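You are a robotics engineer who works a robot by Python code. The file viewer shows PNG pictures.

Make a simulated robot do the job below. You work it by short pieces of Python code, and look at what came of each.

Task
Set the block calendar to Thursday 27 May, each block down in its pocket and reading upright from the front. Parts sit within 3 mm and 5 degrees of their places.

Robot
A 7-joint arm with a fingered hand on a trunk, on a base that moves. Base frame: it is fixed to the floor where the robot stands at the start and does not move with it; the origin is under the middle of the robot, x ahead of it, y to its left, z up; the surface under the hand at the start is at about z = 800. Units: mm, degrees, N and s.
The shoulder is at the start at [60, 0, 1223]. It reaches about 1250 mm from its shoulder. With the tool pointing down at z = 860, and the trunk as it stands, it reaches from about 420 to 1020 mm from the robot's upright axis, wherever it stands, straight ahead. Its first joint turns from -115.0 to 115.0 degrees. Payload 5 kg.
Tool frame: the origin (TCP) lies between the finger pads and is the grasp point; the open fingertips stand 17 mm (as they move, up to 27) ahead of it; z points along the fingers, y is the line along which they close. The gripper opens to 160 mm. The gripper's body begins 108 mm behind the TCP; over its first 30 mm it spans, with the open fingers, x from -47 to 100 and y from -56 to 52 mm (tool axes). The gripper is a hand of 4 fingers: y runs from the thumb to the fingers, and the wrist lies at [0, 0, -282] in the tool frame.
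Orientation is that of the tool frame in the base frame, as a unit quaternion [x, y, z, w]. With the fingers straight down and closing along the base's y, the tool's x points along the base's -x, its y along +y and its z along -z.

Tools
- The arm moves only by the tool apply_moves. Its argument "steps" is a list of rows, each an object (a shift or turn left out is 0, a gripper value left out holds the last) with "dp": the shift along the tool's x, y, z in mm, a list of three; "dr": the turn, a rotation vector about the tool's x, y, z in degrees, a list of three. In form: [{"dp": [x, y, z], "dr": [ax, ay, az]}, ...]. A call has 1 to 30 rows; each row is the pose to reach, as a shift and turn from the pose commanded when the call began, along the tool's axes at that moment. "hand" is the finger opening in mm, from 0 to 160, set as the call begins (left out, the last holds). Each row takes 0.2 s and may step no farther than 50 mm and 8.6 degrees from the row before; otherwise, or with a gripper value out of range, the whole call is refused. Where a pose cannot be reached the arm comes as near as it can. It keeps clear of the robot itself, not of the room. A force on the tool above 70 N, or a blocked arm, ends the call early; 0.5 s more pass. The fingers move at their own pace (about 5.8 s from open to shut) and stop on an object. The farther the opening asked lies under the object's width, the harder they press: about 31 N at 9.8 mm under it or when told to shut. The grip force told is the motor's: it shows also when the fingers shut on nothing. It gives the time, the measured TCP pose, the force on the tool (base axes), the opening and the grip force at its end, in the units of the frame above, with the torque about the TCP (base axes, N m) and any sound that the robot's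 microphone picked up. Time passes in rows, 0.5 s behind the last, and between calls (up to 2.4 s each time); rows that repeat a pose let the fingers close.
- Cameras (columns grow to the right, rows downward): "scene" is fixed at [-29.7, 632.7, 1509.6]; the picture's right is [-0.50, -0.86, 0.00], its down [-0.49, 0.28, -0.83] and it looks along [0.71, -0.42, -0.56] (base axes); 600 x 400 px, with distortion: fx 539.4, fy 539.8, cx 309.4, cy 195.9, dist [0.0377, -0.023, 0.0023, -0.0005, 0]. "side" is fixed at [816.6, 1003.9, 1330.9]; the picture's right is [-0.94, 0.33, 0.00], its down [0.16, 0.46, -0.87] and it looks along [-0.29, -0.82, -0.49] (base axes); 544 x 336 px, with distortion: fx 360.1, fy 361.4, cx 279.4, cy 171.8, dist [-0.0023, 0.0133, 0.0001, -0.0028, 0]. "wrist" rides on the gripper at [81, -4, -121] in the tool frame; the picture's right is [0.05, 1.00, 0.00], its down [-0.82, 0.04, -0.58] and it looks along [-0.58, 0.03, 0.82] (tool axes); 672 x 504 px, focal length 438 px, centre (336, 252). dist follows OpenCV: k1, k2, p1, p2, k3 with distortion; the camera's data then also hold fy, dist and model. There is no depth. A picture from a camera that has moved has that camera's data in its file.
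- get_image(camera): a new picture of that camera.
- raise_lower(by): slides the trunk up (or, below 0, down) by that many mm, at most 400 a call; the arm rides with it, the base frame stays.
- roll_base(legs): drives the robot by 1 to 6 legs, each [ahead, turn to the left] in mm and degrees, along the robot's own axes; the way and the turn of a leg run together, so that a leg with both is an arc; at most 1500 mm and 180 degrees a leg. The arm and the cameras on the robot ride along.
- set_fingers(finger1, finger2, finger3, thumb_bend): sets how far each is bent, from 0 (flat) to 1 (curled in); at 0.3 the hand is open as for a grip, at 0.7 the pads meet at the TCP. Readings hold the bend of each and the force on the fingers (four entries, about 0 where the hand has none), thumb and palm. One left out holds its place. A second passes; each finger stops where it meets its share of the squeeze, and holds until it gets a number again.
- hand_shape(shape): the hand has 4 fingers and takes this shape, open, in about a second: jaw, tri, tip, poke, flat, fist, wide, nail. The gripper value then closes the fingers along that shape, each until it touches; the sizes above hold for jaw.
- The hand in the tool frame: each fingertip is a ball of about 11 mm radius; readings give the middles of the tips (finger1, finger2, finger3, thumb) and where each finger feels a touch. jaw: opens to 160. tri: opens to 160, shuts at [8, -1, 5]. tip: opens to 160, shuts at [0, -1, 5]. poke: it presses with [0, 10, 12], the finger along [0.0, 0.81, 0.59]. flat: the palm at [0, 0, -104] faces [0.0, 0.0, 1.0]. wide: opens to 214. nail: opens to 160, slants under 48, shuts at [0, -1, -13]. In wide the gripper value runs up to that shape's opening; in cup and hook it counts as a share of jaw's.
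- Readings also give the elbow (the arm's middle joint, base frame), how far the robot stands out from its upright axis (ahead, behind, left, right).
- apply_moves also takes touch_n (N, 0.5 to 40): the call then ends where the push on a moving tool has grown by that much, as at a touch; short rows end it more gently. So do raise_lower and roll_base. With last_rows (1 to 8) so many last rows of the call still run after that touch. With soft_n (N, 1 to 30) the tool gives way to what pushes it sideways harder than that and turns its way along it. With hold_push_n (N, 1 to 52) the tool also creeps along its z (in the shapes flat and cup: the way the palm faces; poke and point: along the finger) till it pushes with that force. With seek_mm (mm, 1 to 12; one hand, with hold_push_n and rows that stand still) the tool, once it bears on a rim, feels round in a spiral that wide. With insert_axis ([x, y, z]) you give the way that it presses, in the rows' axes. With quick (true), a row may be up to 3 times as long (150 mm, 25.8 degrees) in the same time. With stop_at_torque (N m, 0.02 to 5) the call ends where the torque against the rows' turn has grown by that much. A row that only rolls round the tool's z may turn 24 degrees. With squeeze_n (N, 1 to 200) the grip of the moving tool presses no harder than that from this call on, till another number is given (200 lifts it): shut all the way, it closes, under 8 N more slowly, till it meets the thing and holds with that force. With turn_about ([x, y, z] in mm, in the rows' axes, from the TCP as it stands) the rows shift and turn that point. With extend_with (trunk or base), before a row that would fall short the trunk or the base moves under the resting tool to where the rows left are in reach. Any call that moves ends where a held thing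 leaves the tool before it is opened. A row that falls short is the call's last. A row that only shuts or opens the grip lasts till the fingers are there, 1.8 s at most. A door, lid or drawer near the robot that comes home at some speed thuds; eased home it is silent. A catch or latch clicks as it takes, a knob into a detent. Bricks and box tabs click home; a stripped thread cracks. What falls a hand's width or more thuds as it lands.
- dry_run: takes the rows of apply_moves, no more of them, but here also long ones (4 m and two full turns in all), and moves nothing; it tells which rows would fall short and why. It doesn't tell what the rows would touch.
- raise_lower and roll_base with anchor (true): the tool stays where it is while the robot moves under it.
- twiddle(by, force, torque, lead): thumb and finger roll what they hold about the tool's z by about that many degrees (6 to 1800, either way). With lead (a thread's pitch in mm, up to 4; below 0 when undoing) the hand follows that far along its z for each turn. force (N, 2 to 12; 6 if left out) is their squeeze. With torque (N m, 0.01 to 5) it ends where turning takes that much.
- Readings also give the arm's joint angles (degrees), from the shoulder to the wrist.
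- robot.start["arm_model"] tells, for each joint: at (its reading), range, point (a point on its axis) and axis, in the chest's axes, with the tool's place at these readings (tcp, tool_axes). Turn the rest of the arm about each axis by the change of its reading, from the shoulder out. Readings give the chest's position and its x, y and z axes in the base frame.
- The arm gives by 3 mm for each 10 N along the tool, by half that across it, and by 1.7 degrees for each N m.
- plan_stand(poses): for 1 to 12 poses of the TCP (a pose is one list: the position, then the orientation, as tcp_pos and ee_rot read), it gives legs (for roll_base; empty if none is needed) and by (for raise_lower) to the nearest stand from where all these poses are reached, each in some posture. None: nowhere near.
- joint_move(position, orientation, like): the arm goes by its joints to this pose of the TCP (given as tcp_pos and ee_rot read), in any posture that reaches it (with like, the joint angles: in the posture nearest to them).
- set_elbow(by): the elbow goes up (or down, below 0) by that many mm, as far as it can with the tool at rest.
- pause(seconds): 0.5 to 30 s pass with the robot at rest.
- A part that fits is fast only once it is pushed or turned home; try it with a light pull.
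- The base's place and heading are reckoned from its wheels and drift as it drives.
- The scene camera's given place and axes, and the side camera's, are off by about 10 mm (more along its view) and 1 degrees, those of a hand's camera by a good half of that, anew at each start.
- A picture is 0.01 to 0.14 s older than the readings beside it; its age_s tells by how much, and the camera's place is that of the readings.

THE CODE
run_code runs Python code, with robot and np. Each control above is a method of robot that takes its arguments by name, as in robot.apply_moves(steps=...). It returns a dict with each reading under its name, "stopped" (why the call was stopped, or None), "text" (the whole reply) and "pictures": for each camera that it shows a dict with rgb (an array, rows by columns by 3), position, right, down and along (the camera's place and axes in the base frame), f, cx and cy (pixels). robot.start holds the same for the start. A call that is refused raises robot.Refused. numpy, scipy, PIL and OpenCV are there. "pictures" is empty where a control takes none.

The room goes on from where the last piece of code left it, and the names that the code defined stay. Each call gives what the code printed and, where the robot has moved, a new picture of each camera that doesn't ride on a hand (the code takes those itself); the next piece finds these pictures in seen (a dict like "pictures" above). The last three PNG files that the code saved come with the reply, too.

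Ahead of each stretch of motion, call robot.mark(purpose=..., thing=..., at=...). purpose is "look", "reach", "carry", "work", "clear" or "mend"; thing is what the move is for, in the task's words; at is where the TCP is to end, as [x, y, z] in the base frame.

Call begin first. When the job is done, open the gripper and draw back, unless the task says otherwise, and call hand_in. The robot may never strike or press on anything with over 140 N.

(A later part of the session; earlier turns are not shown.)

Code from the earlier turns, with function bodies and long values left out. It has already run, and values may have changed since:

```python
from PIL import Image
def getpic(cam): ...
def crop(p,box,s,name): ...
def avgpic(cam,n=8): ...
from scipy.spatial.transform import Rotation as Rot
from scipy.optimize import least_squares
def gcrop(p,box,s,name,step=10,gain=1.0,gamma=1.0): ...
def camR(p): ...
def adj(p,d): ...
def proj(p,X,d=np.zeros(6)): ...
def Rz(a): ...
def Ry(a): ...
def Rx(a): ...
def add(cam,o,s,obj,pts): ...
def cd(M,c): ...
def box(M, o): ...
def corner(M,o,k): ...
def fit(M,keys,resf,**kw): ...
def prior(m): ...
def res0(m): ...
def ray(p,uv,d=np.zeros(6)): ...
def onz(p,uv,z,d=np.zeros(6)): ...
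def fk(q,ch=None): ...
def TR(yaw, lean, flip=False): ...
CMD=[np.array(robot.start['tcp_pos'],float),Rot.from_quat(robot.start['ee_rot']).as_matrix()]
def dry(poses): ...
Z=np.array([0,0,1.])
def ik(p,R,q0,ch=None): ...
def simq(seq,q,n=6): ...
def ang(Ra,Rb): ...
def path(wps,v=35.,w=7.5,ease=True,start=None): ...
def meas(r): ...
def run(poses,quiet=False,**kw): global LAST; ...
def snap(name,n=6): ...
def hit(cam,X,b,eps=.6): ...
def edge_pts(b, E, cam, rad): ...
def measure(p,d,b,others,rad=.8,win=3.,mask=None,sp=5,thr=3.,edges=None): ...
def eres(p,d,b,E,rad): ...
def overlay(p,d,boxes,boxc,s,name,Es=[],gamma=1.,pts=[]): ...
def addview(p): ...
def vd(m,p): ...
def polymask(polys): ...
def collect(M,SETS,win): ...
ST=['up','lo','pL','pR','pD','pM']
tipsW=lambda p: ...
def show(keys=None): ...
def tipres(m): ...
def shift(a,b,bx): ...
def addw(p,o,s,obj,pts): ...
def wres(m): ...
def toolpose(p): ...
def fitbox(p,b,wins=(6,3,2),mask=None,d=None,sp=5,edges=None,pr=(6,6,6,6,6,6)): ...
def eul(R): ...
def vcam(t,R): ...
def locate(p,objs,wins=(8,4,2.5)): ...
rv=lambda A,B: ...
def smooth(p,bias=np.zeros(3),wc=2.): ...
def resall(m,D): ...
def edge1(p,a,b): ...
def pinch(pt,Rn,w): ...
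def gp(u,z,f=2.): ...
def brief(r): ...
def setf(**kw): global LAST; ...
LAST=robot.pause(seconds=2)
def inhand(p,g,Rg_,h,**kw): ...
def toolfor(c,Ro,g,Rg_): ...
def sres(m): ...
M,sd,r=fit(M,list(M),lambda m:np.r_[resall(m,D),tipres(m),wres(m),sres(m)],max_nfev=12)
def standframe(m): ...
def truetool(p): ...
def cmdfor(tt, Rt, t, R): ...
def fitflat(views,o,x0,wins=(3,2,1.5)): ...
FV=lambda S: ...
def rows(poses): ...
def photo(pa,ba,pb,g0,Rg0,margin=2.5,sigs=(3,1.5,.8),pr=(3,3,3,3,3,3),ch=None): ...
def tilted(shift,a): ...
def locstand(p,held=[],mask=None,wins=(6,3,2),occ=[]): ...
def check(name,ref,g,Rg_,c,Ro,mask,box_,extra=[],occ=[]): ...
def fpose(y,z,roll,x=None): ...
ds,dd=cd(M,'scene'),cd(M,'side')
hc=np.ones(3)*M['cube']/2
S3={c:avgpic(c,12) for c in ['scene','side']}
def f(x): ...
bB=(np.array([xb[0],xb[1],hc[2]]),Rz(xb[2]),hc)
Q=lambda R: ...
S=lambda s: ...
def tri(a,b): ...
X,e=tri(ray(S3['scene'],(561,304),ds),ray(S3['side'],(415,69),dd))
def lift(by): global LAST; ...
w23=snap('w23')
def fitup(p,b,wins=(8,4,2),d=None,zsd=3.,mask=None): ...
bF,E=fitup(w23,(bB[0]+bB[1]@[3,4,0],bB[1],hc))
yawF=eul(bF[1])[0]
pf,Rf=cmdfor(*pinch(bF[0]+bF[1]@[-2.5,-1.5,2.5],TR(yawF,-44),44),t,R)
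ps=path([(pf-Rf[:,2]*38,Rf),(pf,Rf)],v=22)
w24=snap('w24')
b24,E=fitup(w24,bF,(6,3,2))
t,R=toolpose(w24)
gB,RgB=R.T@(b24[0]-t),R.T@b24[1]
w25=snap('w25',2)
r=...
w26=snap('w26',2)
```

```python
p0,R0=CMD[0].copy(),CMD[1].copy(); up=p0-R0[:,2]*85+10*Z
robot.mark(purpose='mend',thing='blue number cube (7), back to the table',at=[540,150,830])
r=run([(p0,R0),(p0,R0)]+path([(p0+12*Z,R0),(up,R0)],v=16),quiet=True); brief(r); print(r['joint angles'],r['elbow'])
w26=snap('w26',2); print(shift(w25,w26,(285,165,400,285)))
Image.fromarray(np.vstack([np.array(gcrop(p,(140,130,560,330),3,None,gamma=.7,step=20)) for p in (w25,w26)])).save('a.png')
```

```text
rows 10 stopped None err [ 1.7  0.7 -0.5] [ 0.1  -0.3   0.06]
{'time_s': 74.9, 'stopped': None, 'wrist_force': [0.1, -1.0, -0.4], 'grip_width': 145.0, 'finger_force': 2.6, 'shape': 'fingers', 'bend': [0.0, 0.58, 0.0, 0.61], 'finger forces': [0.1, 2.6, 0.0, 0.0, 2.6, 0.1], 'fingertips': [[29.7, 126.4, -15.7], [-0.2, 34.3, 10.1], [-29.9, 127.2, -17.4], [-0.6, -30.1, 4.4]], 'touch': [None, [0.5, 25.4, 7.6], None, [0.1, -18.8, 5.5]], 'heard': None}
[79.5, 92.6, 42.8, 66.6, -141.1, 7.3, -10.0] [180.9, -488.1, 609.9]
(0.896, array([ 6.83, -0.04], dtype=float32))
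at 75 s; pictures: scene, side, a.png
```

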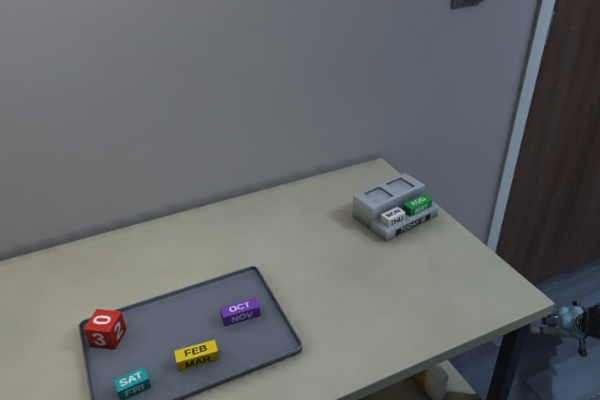

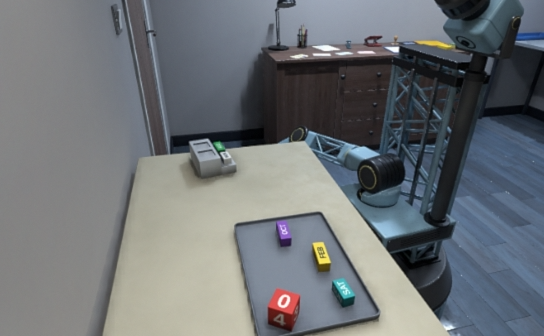

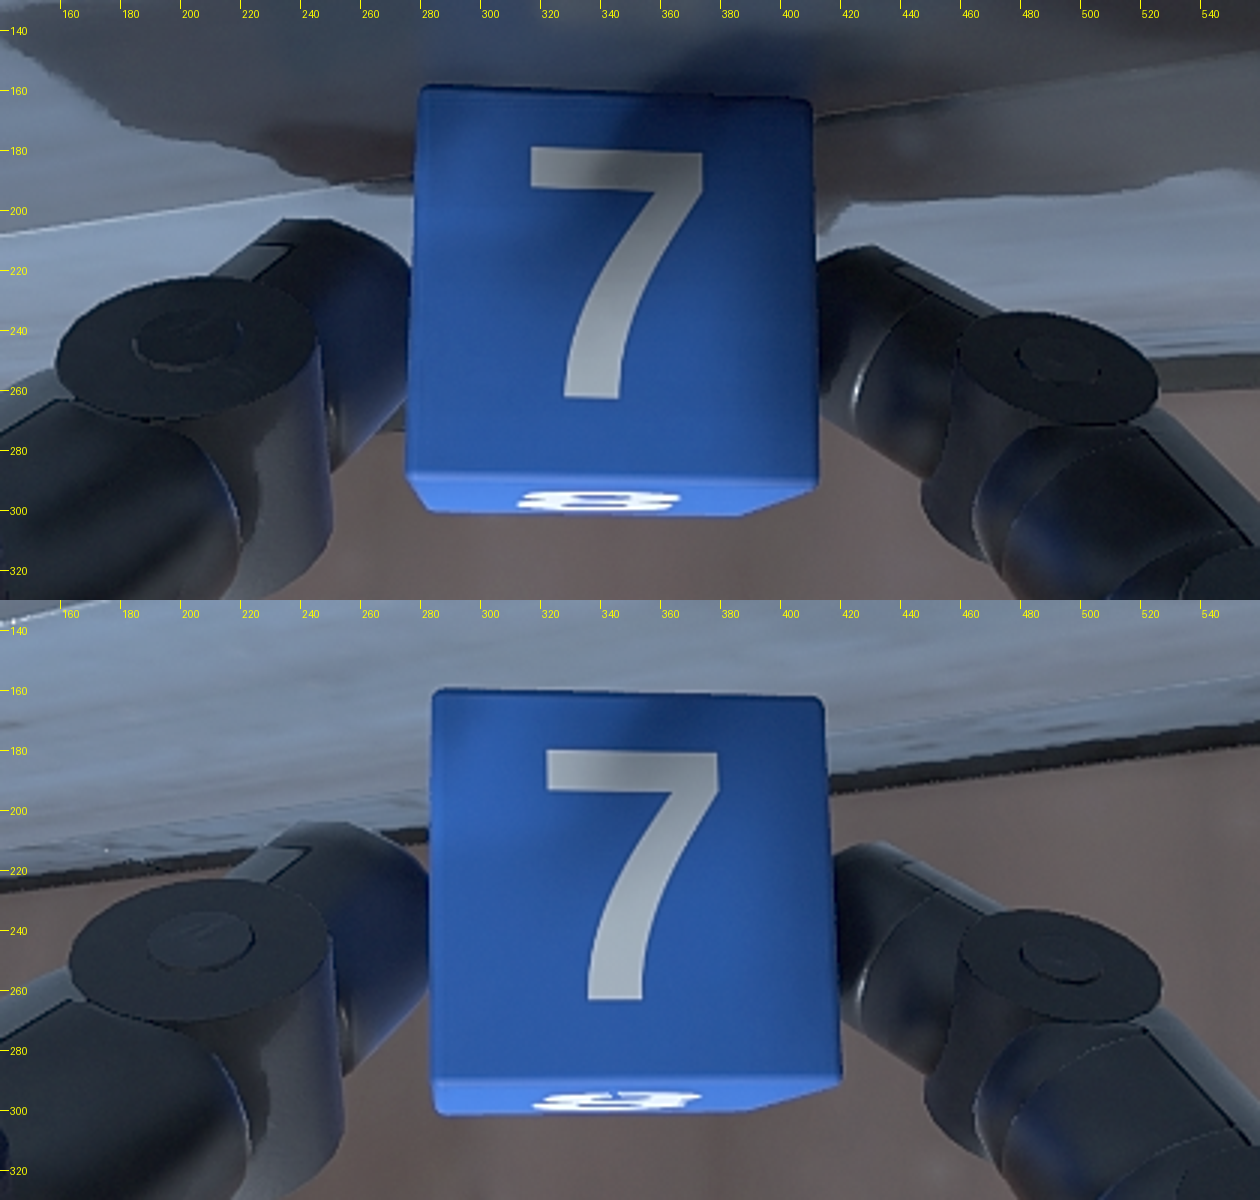

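```python
r=lift(160); brief(r)
w27=snap('w27',1); sh=shift(w26,w27,(290,165,410,285)); print(sh)
if np.abs(sh[1]).max()<1.5 and min(r['finger forces'][1],r['finger forces'][4])>2:
    r=lift(400); brief(r)
w28=snap('w28',2); print(shift(w26,w28,(290,165,410,285)))
Image.fromarray(np.vstack([np.array(gcrop(p,(140,130,560,330),3,None,gamma=.7,step=20)) for p in (w27,w28)])).save('a.png')
```

```text
None 77.5 read-cmd [2.7 0.9 1.1] [0.6, 0.5, 824.3] [0.6, 0.3, 0.2] None
{'time_s': 77.5, 'stopped': None, 'wrist_force': [0.6, 0.3, 0.2], 'grip_width': 145.0, 'finger_force': 2.9, 'shape': 'fingers', 'bend': [0.0, 0.58, 0.0, 0.61], 'finger forces': [0.0, 2.6, 0.1, 0.0, 2.6, 0.0], 'fingertips': [[29.7, 126.4, -15.7], [-0.2, 34.3, 10.1], [-29.9, 127.2, -17.4], [-0.6, -30.1, 4.4]], 'touch': [None, [0.3, 25.7, 7.9], None, [0.4, -18.8, 5.7]], 'heard': None}
(0.952, array([0.  , 0.19], dtype=float32))
None 83.2 read-cmd [ 2.5  1.4 -0.2] [0.1, -0.6, 1224.2] [-0.3, -0.3, -0.1] None
{'time_s': 83.2, 'stopped': None, 'wrist_force': [-0.3, -0.3, -0.1], 'grip_width': 145.0, 'finger_force': 2.1, 'shape': 'fingers', 'bend': [0.0, 0.58, 0.0, 0.61], 'finger forces': [0.1, 2.6, 0.0, 0.0, 2.6, 0.1], 'fingertips': [[29.7, 126.4, -15.7], [-0.2, 34.3, 10.1], [-29.9, 127.2, -17.4], [-0.6, -30.1, 4.4]], 'touch': [None, [-1.0, 24.9, 8.4], None, [0.5, -18.9, 5.0]], 'heard': None}
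(0.832, array([-0.06, -0.52], dtype=float32))
at 83 s; pictures: scene, side, a.png
```

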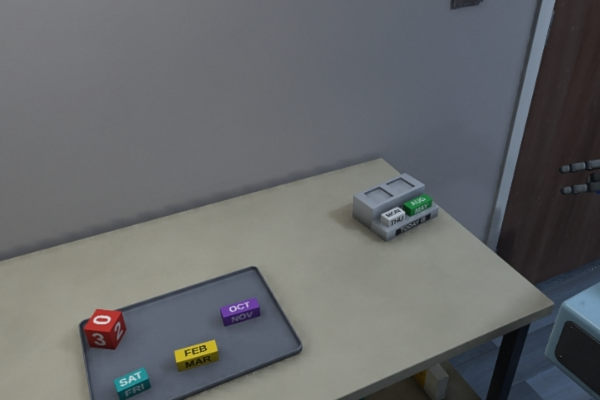

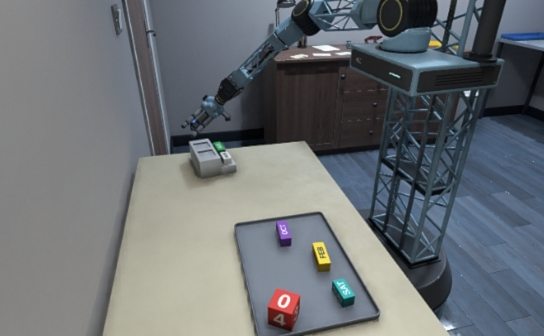

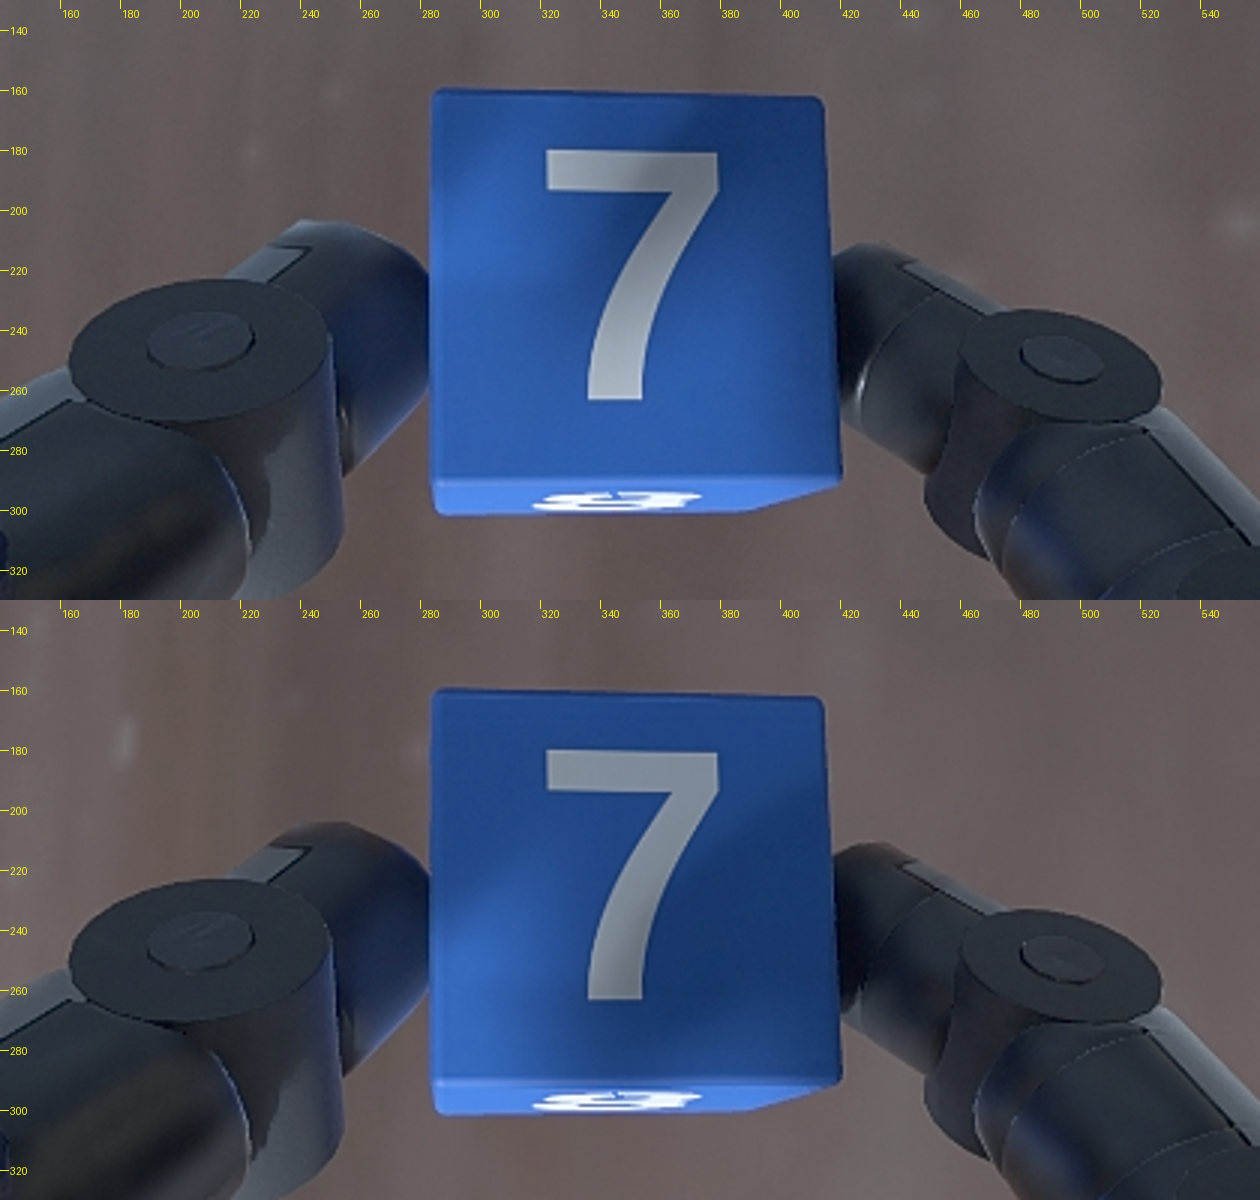

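```python
CMD[0]=CMD[0]+[2.0,.6,0]
gB2,RgB2=photo(w24,b24,w28,gB+[0,3.5,0],RgB); print(gB2)
gB3,RgB3,b,E=inhand(w28,gB2,RgB2,hc,wins=(3,2)); print(gB3,rv(RgB3,RgB))
spot=np.array([540,190,802.5+hc[2]])
def ori(s): return Rz(-32+(-100+32)*s)@Ry(90*s)
ps_,Rs_=toolfor(spot,ori(1),gB2,RgB2)
def TRs(s): return TR(-32-68*s,-44+90*s)@Rx(-1.8)
print(ang(TRs(0),CMD[1]),ang(TRs(1),Rs_))
wp=[(np.array([630,-600,790.]),TRs(.13)),(np.array([595,-420,885.]),TRs(.33)),(np.array([555,-180,912.]),TRs(.6)),(np.array([540,80,905.]),TRs(.88)),(ps_+35*Z,Rs_),(ps_+5*Z,Rs_)]
ps=path(wp,v=40); print(len(ps)); dry(ps)
simq(wp,np.array(LAST['joint angles']))
R2=TR(-100,-40); p2=spot-R2[:,2]*6
cR=box(M,'pR')[0].copy(); cR[2]=M['z0']+M['Hu']+hc[2]
rest=[(ps_,Rs_),(p2,R2),(p2+[40,-40,90],TR(-130,-5)),(cR+40*Z,TR(M['sa']-180,50)),(cR,TR(M['sa']-180,50))]
dry(wp+rest); simq(wp+rest,np.array(LAST['joint angles']))
HP=np.array([[30,127,-16],[-30,127,-17],[100,0,-108],[0,4,39]])
for p,R_ in ps[8::2]: print((p+HP@R_.T).round().tolist())
```

```text
photo [ 0.53  3.07  5.57 -3.5   8.97 -4.94] rms 0.48
[ 0.04210265  7.20826729 13.51212853]
 fit n 36 med 0.47 sd [0.42 0.35 0.42 0.39 1.21 1.71]
[ 0.34176563  2.04107499 10.55849094] [9.93 6.1  5.03]
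0.5747599431793377 12.717283532483806
28
every row is in reach
fingertips at the last pose, as now bent (base frame): [[659.0, 170.0, 856.0], [564.0, 182.0, 830.0], [645.0, 123.0, 821.0], [502.0, 193.0, 842.0]]
[ 630. -600.  790.] [  78.   71.   41.   96. -120.   24.   -5.] 0.0
[ 595. -420.  885.] [ 74.  57.  49. 111. -84.  39.  -7.] 0.0
[ 555. -180.  912.] [ 71.  57.  59. 121. -58.  46.   8.] 0.0
[540.  80. 905.] [ 60.  64.  60. 131. -50.  22.  33.] 0.0
[533. 183. 871.] [ 42.  62.  50. 131. -45.   8.  49.] 0.0
[533. 183. 841.] [ 40.  64.  46. 129. -46.   5.  49.] 0.0
every row is in reach
fingertips at the last pose, as now bent (base frame): [[733.0, -154.0, 915.0], [724.0, -63.0, 876.0], [694.0, -159.0, 870.0], [715.0, 1.0, 879.0]]
[ 630. -600.  790.] [  78.   71.   41.   96. -120.   24.   -5.] 0.0
[ 595. -420.  885.] [ 74.  57.  49. 111. -84.  39.  -7.] 0.0
[ 555. -180.  912.] [ 71.  57.  59. 121. -58.  46.   8.] 0.0
[540.  80. 905.] [ 60.  64.  60. 131. -50.  22.  33.] 0.0
[533. 183. 871.] [ 42.  62.  50. 131. -45.   8.  49.] 0.0
[533. 183. 841.] [ 40.  64.  46. 129. -46.   5.  49.] 0.0
[533. 183. 836.] [ 40.  64.  46. 129. -46.   5.  49.] 0.0
[541. 194. 829.] [-26.  57.  12. 104. -43.  61.  82.] 0.0
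[581. 154. 919.] [ -1.  38.  20. 119. -29.  32.  83.] 0.0
[716. -30. 921.] [  3.  43.  -3. 133. -13. -47.  94.] 0.0
[716. -30. 881.] [  3.  48.  -3. 132. -13. -51.  93.] 0.0
[[681.0, -379.0, 870.0], [717.0, -422.0, 892.0], [519.0, -390.0, 926.0], [621.0, -495.0, 824.0]]
[[678.0, -314.0, 899.0], [711.0, -362.0, 914.0], [521.0, -316.0, 967.0], [604.0, -419.0, 848.0]]
[[674.0, -249.0, 918.0], [703.0, -301.0, 925.0], [521.0, -244.0, 997.0], [586.0, -338.0, 861.0]]
[[670.0, -184.0, 931.0], [693.0, -239.0, 930.0], [523.0, -174.0, 1020.0], [570.0, -257.0, 870.0]]
[[668.0, -119.0, 937.0], [686.0, -176.0, 928.0], [528.0, -106.0, 1035.0], [558.0, -174.0, 874.0]]
[[668.0, -55.0, 941.0], [680.0, -112.0, 924.0], [532.0, -42.0, 1044.0], [553.0, -90.0, 874.0]]
[[669.0, 8.0, 943.0], [675.0, -47.0, 918.0], [535.0, 20.0, 1050.0], [550.0, -7.0, 874.0]]
[[668.0, 70.0, 940.0], [668.0, 19.0, 909.0], [537.0, 81.0, 1051.0], [547.0, 76.0, 874.0]]
[[665.0, 133.0, 923.0], [658.0, 84.0, 889.0], [544.0, 150.0, 1043.0], [542.0, 156.0, 865.0]]
[[662.0, 169.0, 871.0], [647.0, 122.0, 836.0], [554.0, 195.0, 1002.0], [538.0, 206.0, 825.0]]
at 83 s; pictures: scene, side
```

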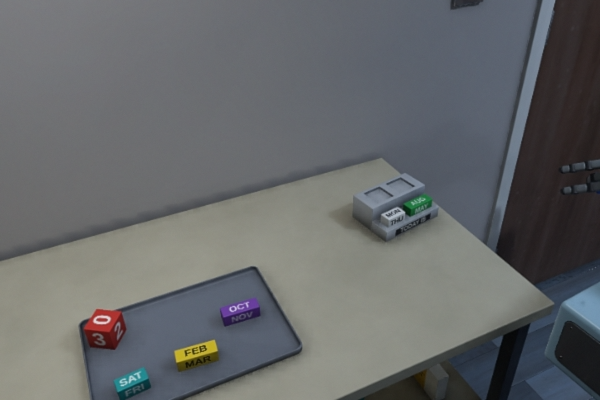

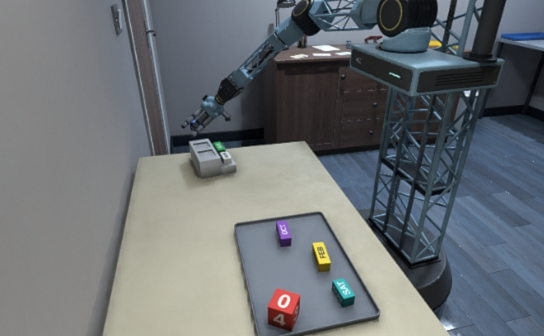

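```python
def sil(a,s,v):
    i,j=[k for k in range(3) if k!=a]; return max(v[i]*s[i],v[j]*s[j])>0.02
def pnp(p,b,pts):
    mk=lambda x:(b[0]+x[:3],Rot.from_rotvec(np.radians(x[3:])).as_matrix()@b[1],b[2])
    def f(x):
        c,R,h=mk(x); return np.concatenate([proj(p,c+R@((h-.15)*k),cd(M,'wrist'))[0]-np.array(v) for k,v in pts.items()])
    r=least_squares(f,np.zeros(6)); print(' pnp rms',r.fun.std().round(2)); return mk(r.x)
K=[(-1,-1,-1),(-1,1,-1),(-1,1,1),(-1,-1,1),(1,-1,1),(1,1,1)]
out={}
for p,uv in ((w25,[(418,83),(812,100),(822,483),(404,474),(425,514),(746,517)]),(w28,[(432,87),(824,97),(844,480),(429,482),(433,516),(752,512)])):
    t,R=toolpose(p); b=pnp(p,(t+R@gB,R@RgB,hc),{k:(140+u/3,130+v/3) for k,(u,v) in zip(K,uv)}); print(p['name'],R.T@(b[0]-t),eul(b[1]))
    b,E=fitbox(p,b,(2,1.5),edges=sil); print('   ',R.T@(b[0]-t),eul(b[1])); out[p['name']]=(R.T@(b[0]-t),R.T@b[1])
overlay(w28,cd(M,'wrist'),[b],(250,140,450,320),6,'a.png',[E],gamma=.7)
```

```text
pnp rms 0.6
w25 [-0.26017705  1.5575334   8.38053716] [-3.30e+01 -1.08e+00 -3.00e-02]
 fit n 66 med 0.45 sd [0.17 0.12 0.05 0.13 0.14 0.36]
    [-0.31417272  1.69814113  8.81266144] [-3.272e+01 -8.700e-01 -1.000e-02]
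 pnp rms 0.49
w28 [-0.14106261  2.84519437  8.34971361] [-34.93  -0.47  -1.63]
 fit n 68 med 0.68 sd [0.26 0.18 0.06 0.16 0.16 0.7 ]
    [-0.29616702  3.4265392   8.95561268] [-33.22  -0.07  -1.59]
at 83 s; pictures: a.png
```

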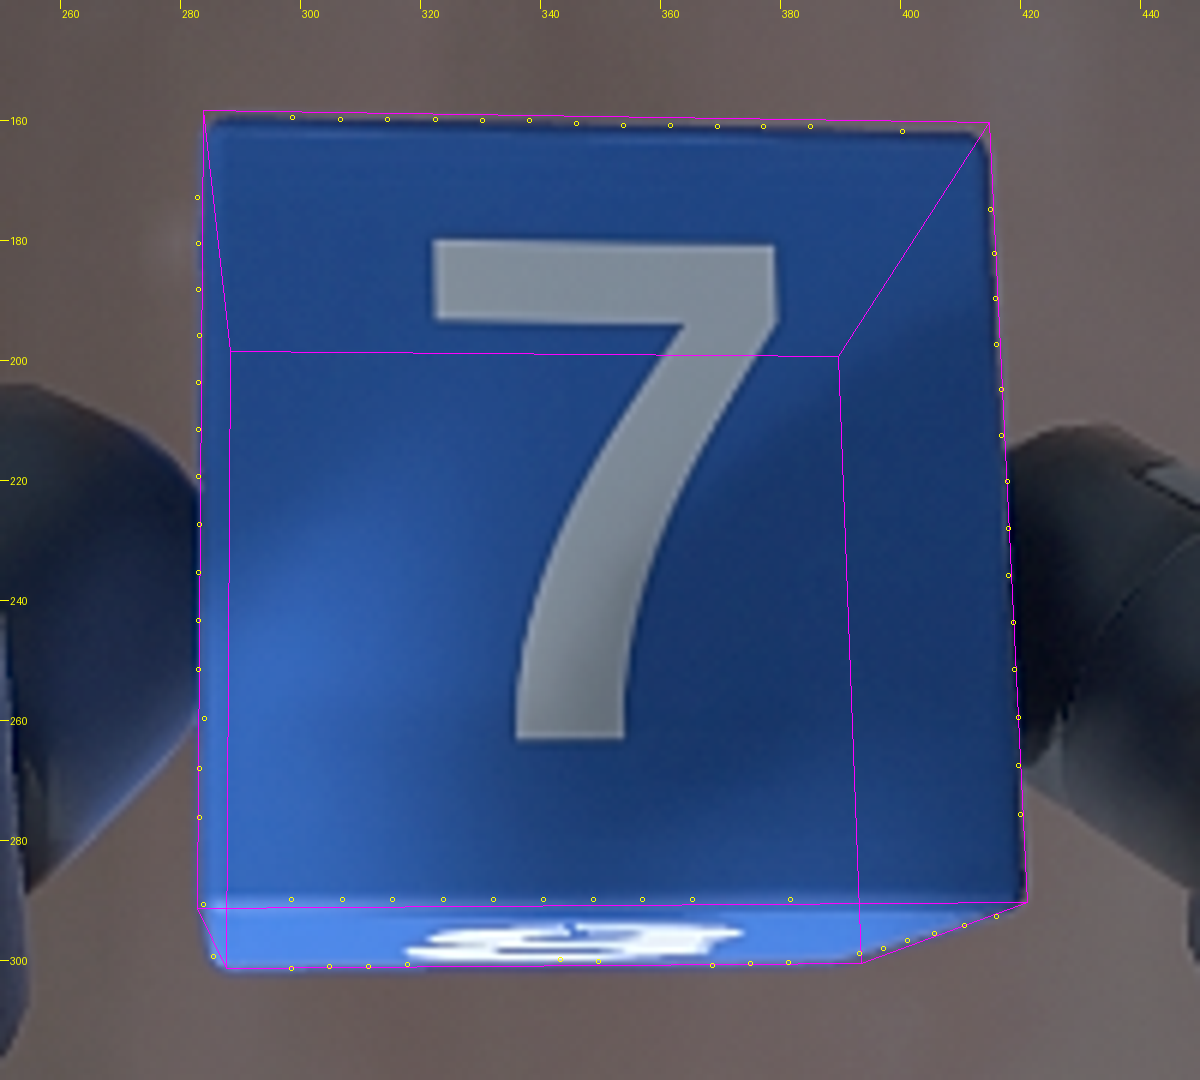

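```python
t,R=toolpose(w28); gB2=np.array([-.25,3.1,8.6]); RgB2=R.T@Rot.from_euler('ZYX',[-34.3,0,-1.6],degrees=True).as_matrix()
spot=np.array([540,190,802.0+hc[2]]); ps_,Rs_=toolfor(spot,ori(1),gB2,RgB2); print(ang(TRs(1),Rs_))
wp=wp[:4]+[(ps_+35*Z,Rs_),(ps_+4*Z,Rs_)]
ps=path(wp,v=40); print(len(ps))
robot.mark(purpose='mend',thing='blue number cube (7), back to the table',at=ps_.round(1).tolist())
r=run(ps,quiet=True); brief(r)
w29=snap('w29',3)
if not r['stopped']:
    r=run([(ps_+1.5*Z,Rs_),(ps_-.5*Z,Rs_)])
w30=snap('w30',3); print(shift(w29,w30,(290,165,410,285)))
Image.fromarray(np.vstack([np.array(gcrop(p,(140,130,560,330),3,None,gamma=.7,step=20)) for p in (w29,w30)])).save('a.png')
overlay(avgpic('scene'),ds,[(spot,ori(1),hc)],(300,230,400,320),10,'b.png')
```

```text
2.568342349601758
28
rows 28 stopped None err [-3.3 -0.5  1.4] [-0.2   0.01  0.02]
{'time_s': 89.3, 'stopped': None, 'wrist_force': [-0.1, 0.3, -0.8], 'grip_width': 145.0, 'finger_force': 2.7, 'shape': 'fingers', 'bend': [0.0, 0.58, 0.0, 0.61], 'finger forces': [0.1, 2.5, 0.0, 0.0, 2.6, 0.0], 'fingertips': [[29.7, 126.4, -15.7], [-0.2, 34.3, 10.1], [-29.9, 127.2, -17.4], [0.9, -29.4, 4.0]], 'touch': [None, [-0.1, 25.3, 7.5], None, [-0.3, -17.8, 5.0]], 'heard': None}
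rows 2 stopped None err [-2.5  0.1  1.1] [-0.14 -0.08 -0.01]
time_s: 90.1
tcp_pos: [532.8, 185.0, 830.3]
ee_rot: [0.713, 0.584, 0.321, -0.221]
wrist_force: [-0.2, -0.1, 0.0]
moment: [0.0, -0.01, -0.03]
grip_width: 145.0
finger_force: 2.9
shape: fingers
bend: [0.0, 0.58, 0.0, 0.61]
finger forces: [0.1, 2.6, 0.0, 0.1, 2.7, 0.0]
fingertips: [[29.7, 126.4, -15.7], [-0.2, 34.3, 10.1], [-29.9, 127.2, -17.4], [0.9, -29.4, 4.0]]
touch: [-, [-0.7, 24.0, 8.4], -, [-0.4, -18.8, 5.1]]
joint angles: [41.0, 66.4, 40.9, 133.3, -44.4, -12.6, 34.3]
elbow: [436.2, -288.6, 1392.7]
joints allow a turn about the tool's z of: [270.0, -250.0]
trunk travel left (down, up): [-578.0, 412.0]
robot x, y, heading: [-3.9, -1.6, 0.1]
stands out: [672.0, 310.0, 350.0, 377.0]
chest position: [-0.3, -0.2, 1223.6]
chest axes: [[1.0, 0.0001, -0.0001], [-0.0001, 1.0, 0.0], [0.0001, 0.0, 1.0]]
(1.0, array([ 0.01, -0.03], dtype=float32))
at 90 s; pictures: scene, side, a.png, b.png
```

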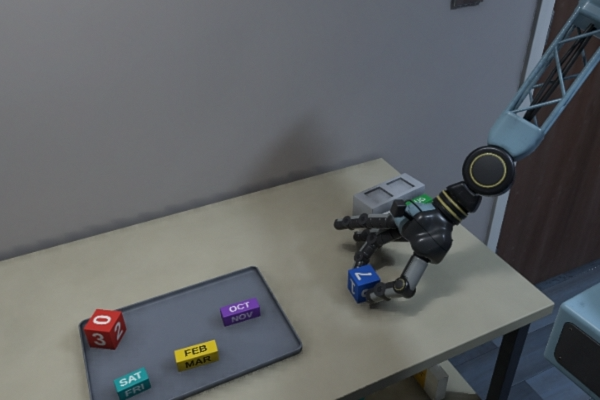

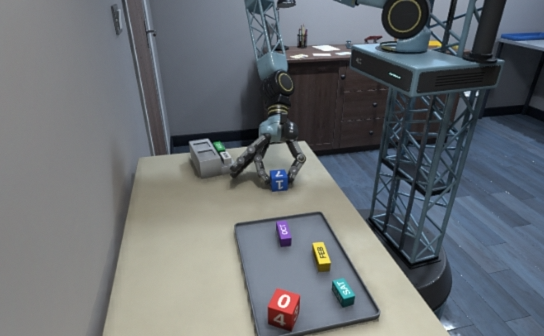

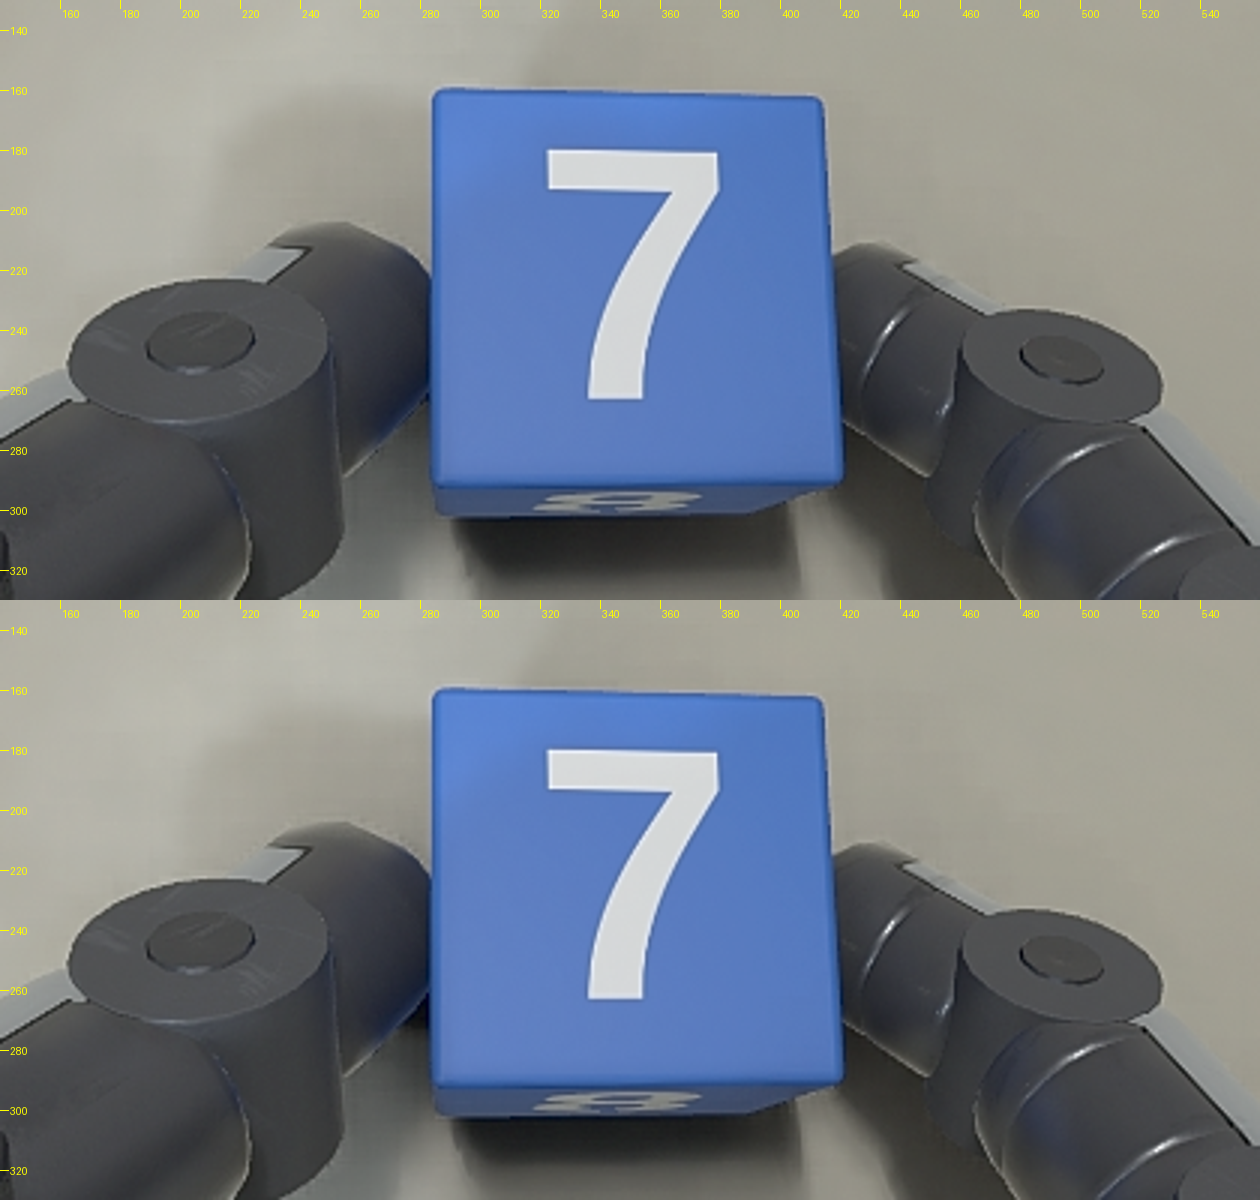

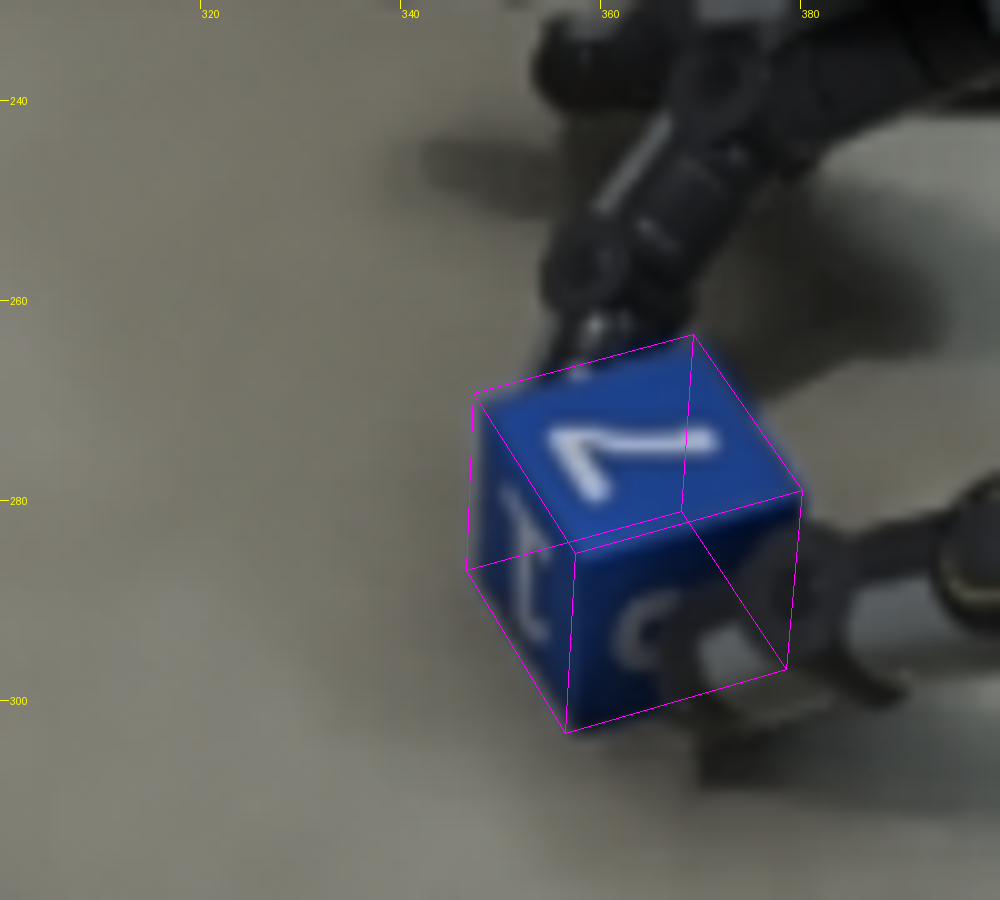

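```python
p0,R0=CMD[0].copy(),CMD[1].copy()
r=run([(p0-2.2*Z,R0)],quiet=True); brief(r)
w31=snap('w31',2); print(shift(w30,w31,(290,165,410,285)))
p0=CMD[0].copy(); cC=p0+R0@gB2+.3*Z     # cube centre in commanded terms
def gpose(l,dz=0.,dx=0.): return pinch(cC+Rz(-100)@[dx,-1.2,dz],TR(-100,l),44)
ps=[(p0,R0),(p0,R0)]+path([gpose(35,3),gpose(0,5),gpose(-30,3.5),gpose(-40,2.5,-1.5)],w=8); dry(ps)
robot.mark(purpose='reach',thing='blue number cube (7), new grip for the second tip',at=ps[-1][0].round(1).tolist())
r=run(ps,hand=60)
w32=snap('w32',6); smooth(w32,np.array([-1.5,0,.8]),wc=1)
b32=(cC+[-2.7,0,1.2],ori(1),hc)
overlay(w32,cd(M,'wrist'),[b32],(0,0,672,504),2,'a.png',gamma=.8)
```

```text
rows 1 stopped None err [-2.3  1.   0.7] [-0.14 -0.08 -0.01]
{'time_s': 90.6, 'stopped': None, 'wrist_force': [-1.2, 1.0, 0.5], 'grip_width': 145.0, 'finger_force': 2.7, 'shape': 'fingers', 'bend': [0.0, 0.58, 0.0, 0.61], 'finger forces': [0.0, 2.6, 0.0, 0.0, 2.9, 0.0], 'fingertips': [[29.7, 126.4, -15.7], [-0.2, 34.3, 10.1], [-29.9, 127.2, -17.4], [0.9, -29.4, 4.0]], 'touch': [None, [-0.6, 24.1, 8.2], None, [0.1, -19.2, 5.0]], 'heard': None}
(0.999, array([-0.71, -0.  ], dtype=float32))
every row is in reach
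fingertips at the last pose, as now bent (base frame): [[669.0, 209.0, 825.0], [572.0, 184.0, 823.0], [662.0, 164.0, 864.0], [510.0, 197.0, 825.0]]
rows 15 stopped None err [-1.4  0.8  0.7] [-0.05 -0.1   0.06]
time_s: 95.5
tcp_pos: [539.6, 195.7, 828.7]
ee_rot: [0.716, 0.608, -0.252, 0.232]
wrist_force: [-1.0, 0.0, 0.2]
moment: [0.0, 0.02, 0.0]
grip_width: 59.2
finger_force: 0.1
shape: tip
bend: [0.02, 0.55, 0.01, 0.55]
finger forces: [0.1, 0.1, 0.0, 0.0, 0.0, 0.0]
fingertips: [[30.6, 125.3, -15.4], [-0.2, 40.9, 7.3], [-29.9, 125.4, -14.9], [-0.6, -42.6, 4.3]]
joint angles: [-42.6, 56.1, -7.3, 105.5, -27.8, 51.6, 70.3]
elbow: [385.1, 295.9, 1466.7]
joints allow a turn about the tool's z of: [170.0, -270.0]
trunk travel left (down, up): [-578.0, 412.0]
robot x, y, heading: [-3.9, -1.6, 0.1]
stands out: [683.0, 310.0, 441.0, 350.0]
chest position: [-0.2, -0.1, 1223.2]
chest axes: [[1.0, 0.0, -0.0003], [0.0, 1.0, -0.0001], [0.0003, 0.0001, 1.0]]
at 95 s; pictures: scene, side, a.png
```

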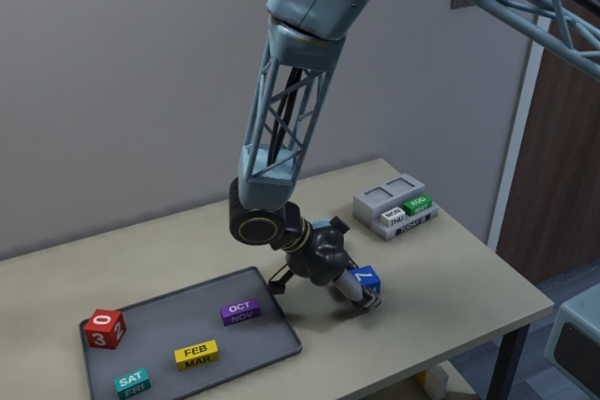

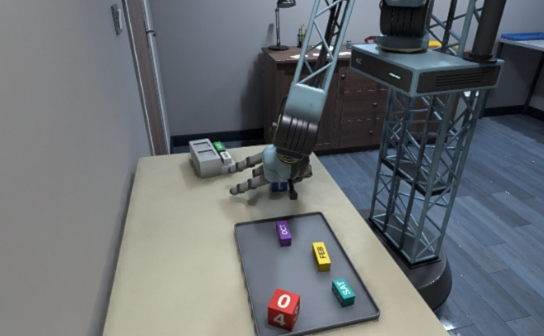

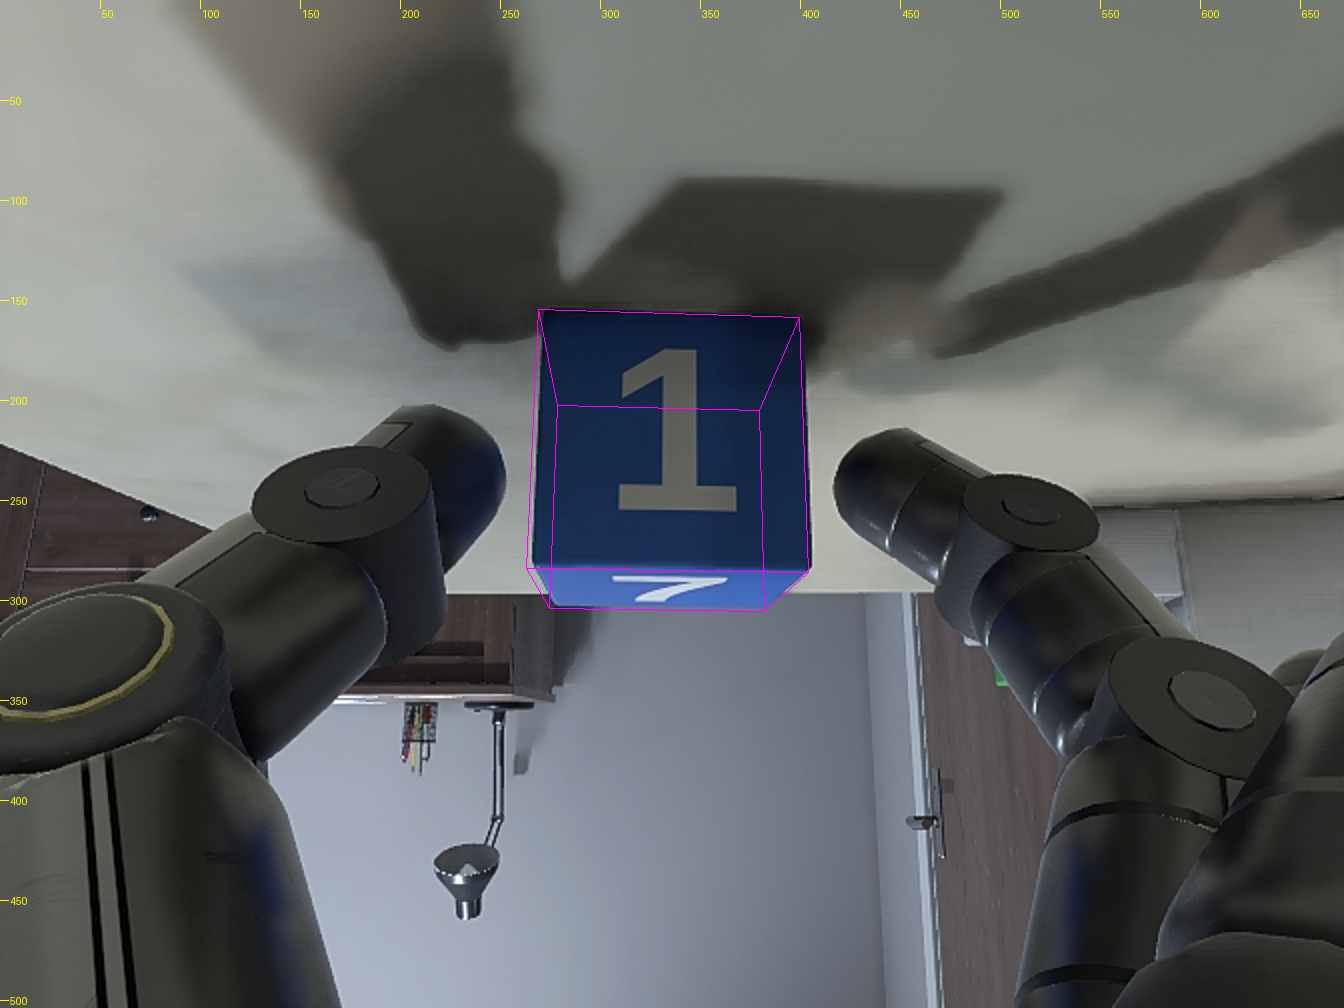

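```python
CMD[0]=CMD[0]+[-1.7,.5,.8]
r=setf(finger1=0,finger3=0,finger2=.68,thumb_bend=.615)
w33=snap('w33',6); smooth(w33); t,R=toolpose(w33)
b33=(b32[0]+R[:,1]*2.3,ori(1),hc)
def fitup(p,b,wins=(8,4,2),d=None,zsd=3.,mask=None,edges=sil):
    d=cd(M,'wrist') if d is None else d
    mk=lambda x:(b[0]+x[:3],Rz(x[3])@b[1],b[2]); x=np.zeros(4)
    for w in wins:
        E=measure(p,d,mk(x),[],M['rad'],w,mask,thr=1.,edges=edges)
        r=least_squares(lambda x:np.r_[eres(p,d,mk(x),E,M['rad'])/.7,x/[8,8,zsd,3]],x,loss='cauchy',f_scale=max(1.4,w/2)); x=r.x
    print(' fitup',x.round(2),len(E),np.median(abs(r.fun)).round(2)); return mk(x),E
b33,E=fitup(w33,b33,(6,3,2)); gB,RgB=R.T@(b33[0]-t),R.T@b33[1]; print(b33[0],gB)
overlay(w33,cd(M,'wrist'),[b33],(250,140,450,320),5,'b.png',[E],gamma=.6)
RoB=Rz(M['sa']-180)@Ry(180); print('7 normal',RoB@[-1,0,0],'7 up',RoB@[0,0,-1])
pp,Rp=toolfor(cR,RoB,gB+[0,1.5,0],RgB)
p0,R0=CMD[0].copy(),CMD[1].copy()
T2=lambda s:TR(-100-75*s,-40+90*s)@Rx(-1.8); print(ang(T2(1),Rp))
ps=[(p0,R0)]+path([(p0+25*Z,R0),(p0+[15,-18,75],T2(.17)),(np.array([625,90,928.]),T2(.55)),(np.array([695,-5,925.]),T2(.92)),(pp+25*Z,Rp)],v=25,w=7); dry(ps)
print([int(min((p+HP@R_.T)[:3,2])) for p,R_ in ps])
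assert np.linalg.norm(gB-[0,2,8])<5 and ang(T2(1),Rp)<5
robot.mark(purpose='carry',thing='blue number cube (7)',at=(pp-6*Z).round(1).tolist())
r=run(ps)
w34=snap('w34',8); smooth(w34); addview(w34); t,R=toolpose(w34)
overlay(w34,vd(M,w34),[box(M,o) for o in ST]+[(t+R@gB,R@RgB,hc)],(0,0,672,504),2,'a.png')
```

```text
{'time_s': 96.8, 'stopped': None, 'wrist_force': [0.1, 0.5, -0.1], 'grip_width': 149.8, 'finger_force': 1.4, 'shape': 'fingers', 'bend': [0.0, 0.59, 0.0, 0.61], 'finger forces': [0.0, 2.3, 0.1, 0.0, 2.0, 0.1], 'fingertips': [[30.8, 129.0, -18.1], [-0.5, 32.0, 9.1], [-29.3, 126.1, -16.1], [-0.4, -32.4, 4.0]], 'touch': [None, [-0.2, 22.8, 8.4], None, [0.3, -19.2, 4.5]], 'heard': None}
 fitup [ 0.35  0.63 -0.25 -0.4 ] 80 0.49
[539.924218   190.28038236 822.36754582] [0.17417743 1.08465459 8.29565393]
7 normal [-9.96076107e-01 -8.85007884e-02  1.22464680e-16] 7 up [1.21984142e-16 1.08382207e-17 1.00000000e+00]
0.5237174255701421
every row is in reach
fingertips at the last pose, as now bent (base frame): [[723.0, -154.0, 950.0], [718.0, -59.0, 907.0], [686.0, -156.0, 902.0], [710.0, 4.0, 908.0]]
[824, 834, 854, 879, 899, 912, 923, 933, 941, 947, 949, 945, 943, 942, 939, 935, 931, 925, 919, 908, 903]
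rows 21 stopped None err [-0.   0.7  1.4] [-0.    0.06  0.05]
time_s: 101.5
tcp_pos: [709.3, -27.0, 912.9]
ee_rot: [0.905, 0.034, 0.423, 0.0]
wrist_force: [0.7, -0.2, -0.5]
moment: [-0.01, 0.03, 0.0]
grip_width: 148.6
finger_force: 3.3
shape: fingers
bend: [0.0, 0.58, 0.0, 0.61]
finger forces: [0.0, 3.3, 0.0, 0.0, 3.3, 0.0]
fingertips: [[30.2, 128.8, -17.8], [1.0, 33.0, 9.3], [-29.3, 126.1, -16.1], [-0.2, -29.6, 4.4]]
touch: [-, [0.3, 24.1, 8.2], -, [0.2, -19.2, 4.5]]
joint angles: [23.2, 46.3, 19.9, 134.2, 0.6, -47.5, 69.3]
elbow: [421.8, -136.9, 1536.0]
joints allow a turn about the tool's z of: [190.0, -330.0]
trunk travel left (down, up): [-578.0, 412.0]
robot x, y, heading: [-3.9, -1.6, 0.1]
stands out: [742.0, 310.0, 350.0, 350.0]
chest position: [-0.2, -0.1, 1223.7]
chest axes: [[1.0, 0.0, -0.0003], [0.0, 1.0, -0.0001], [0.0003, 0.0001, 1.0]]
at 101 s; pictures: scene, side, b.png, a.png
```

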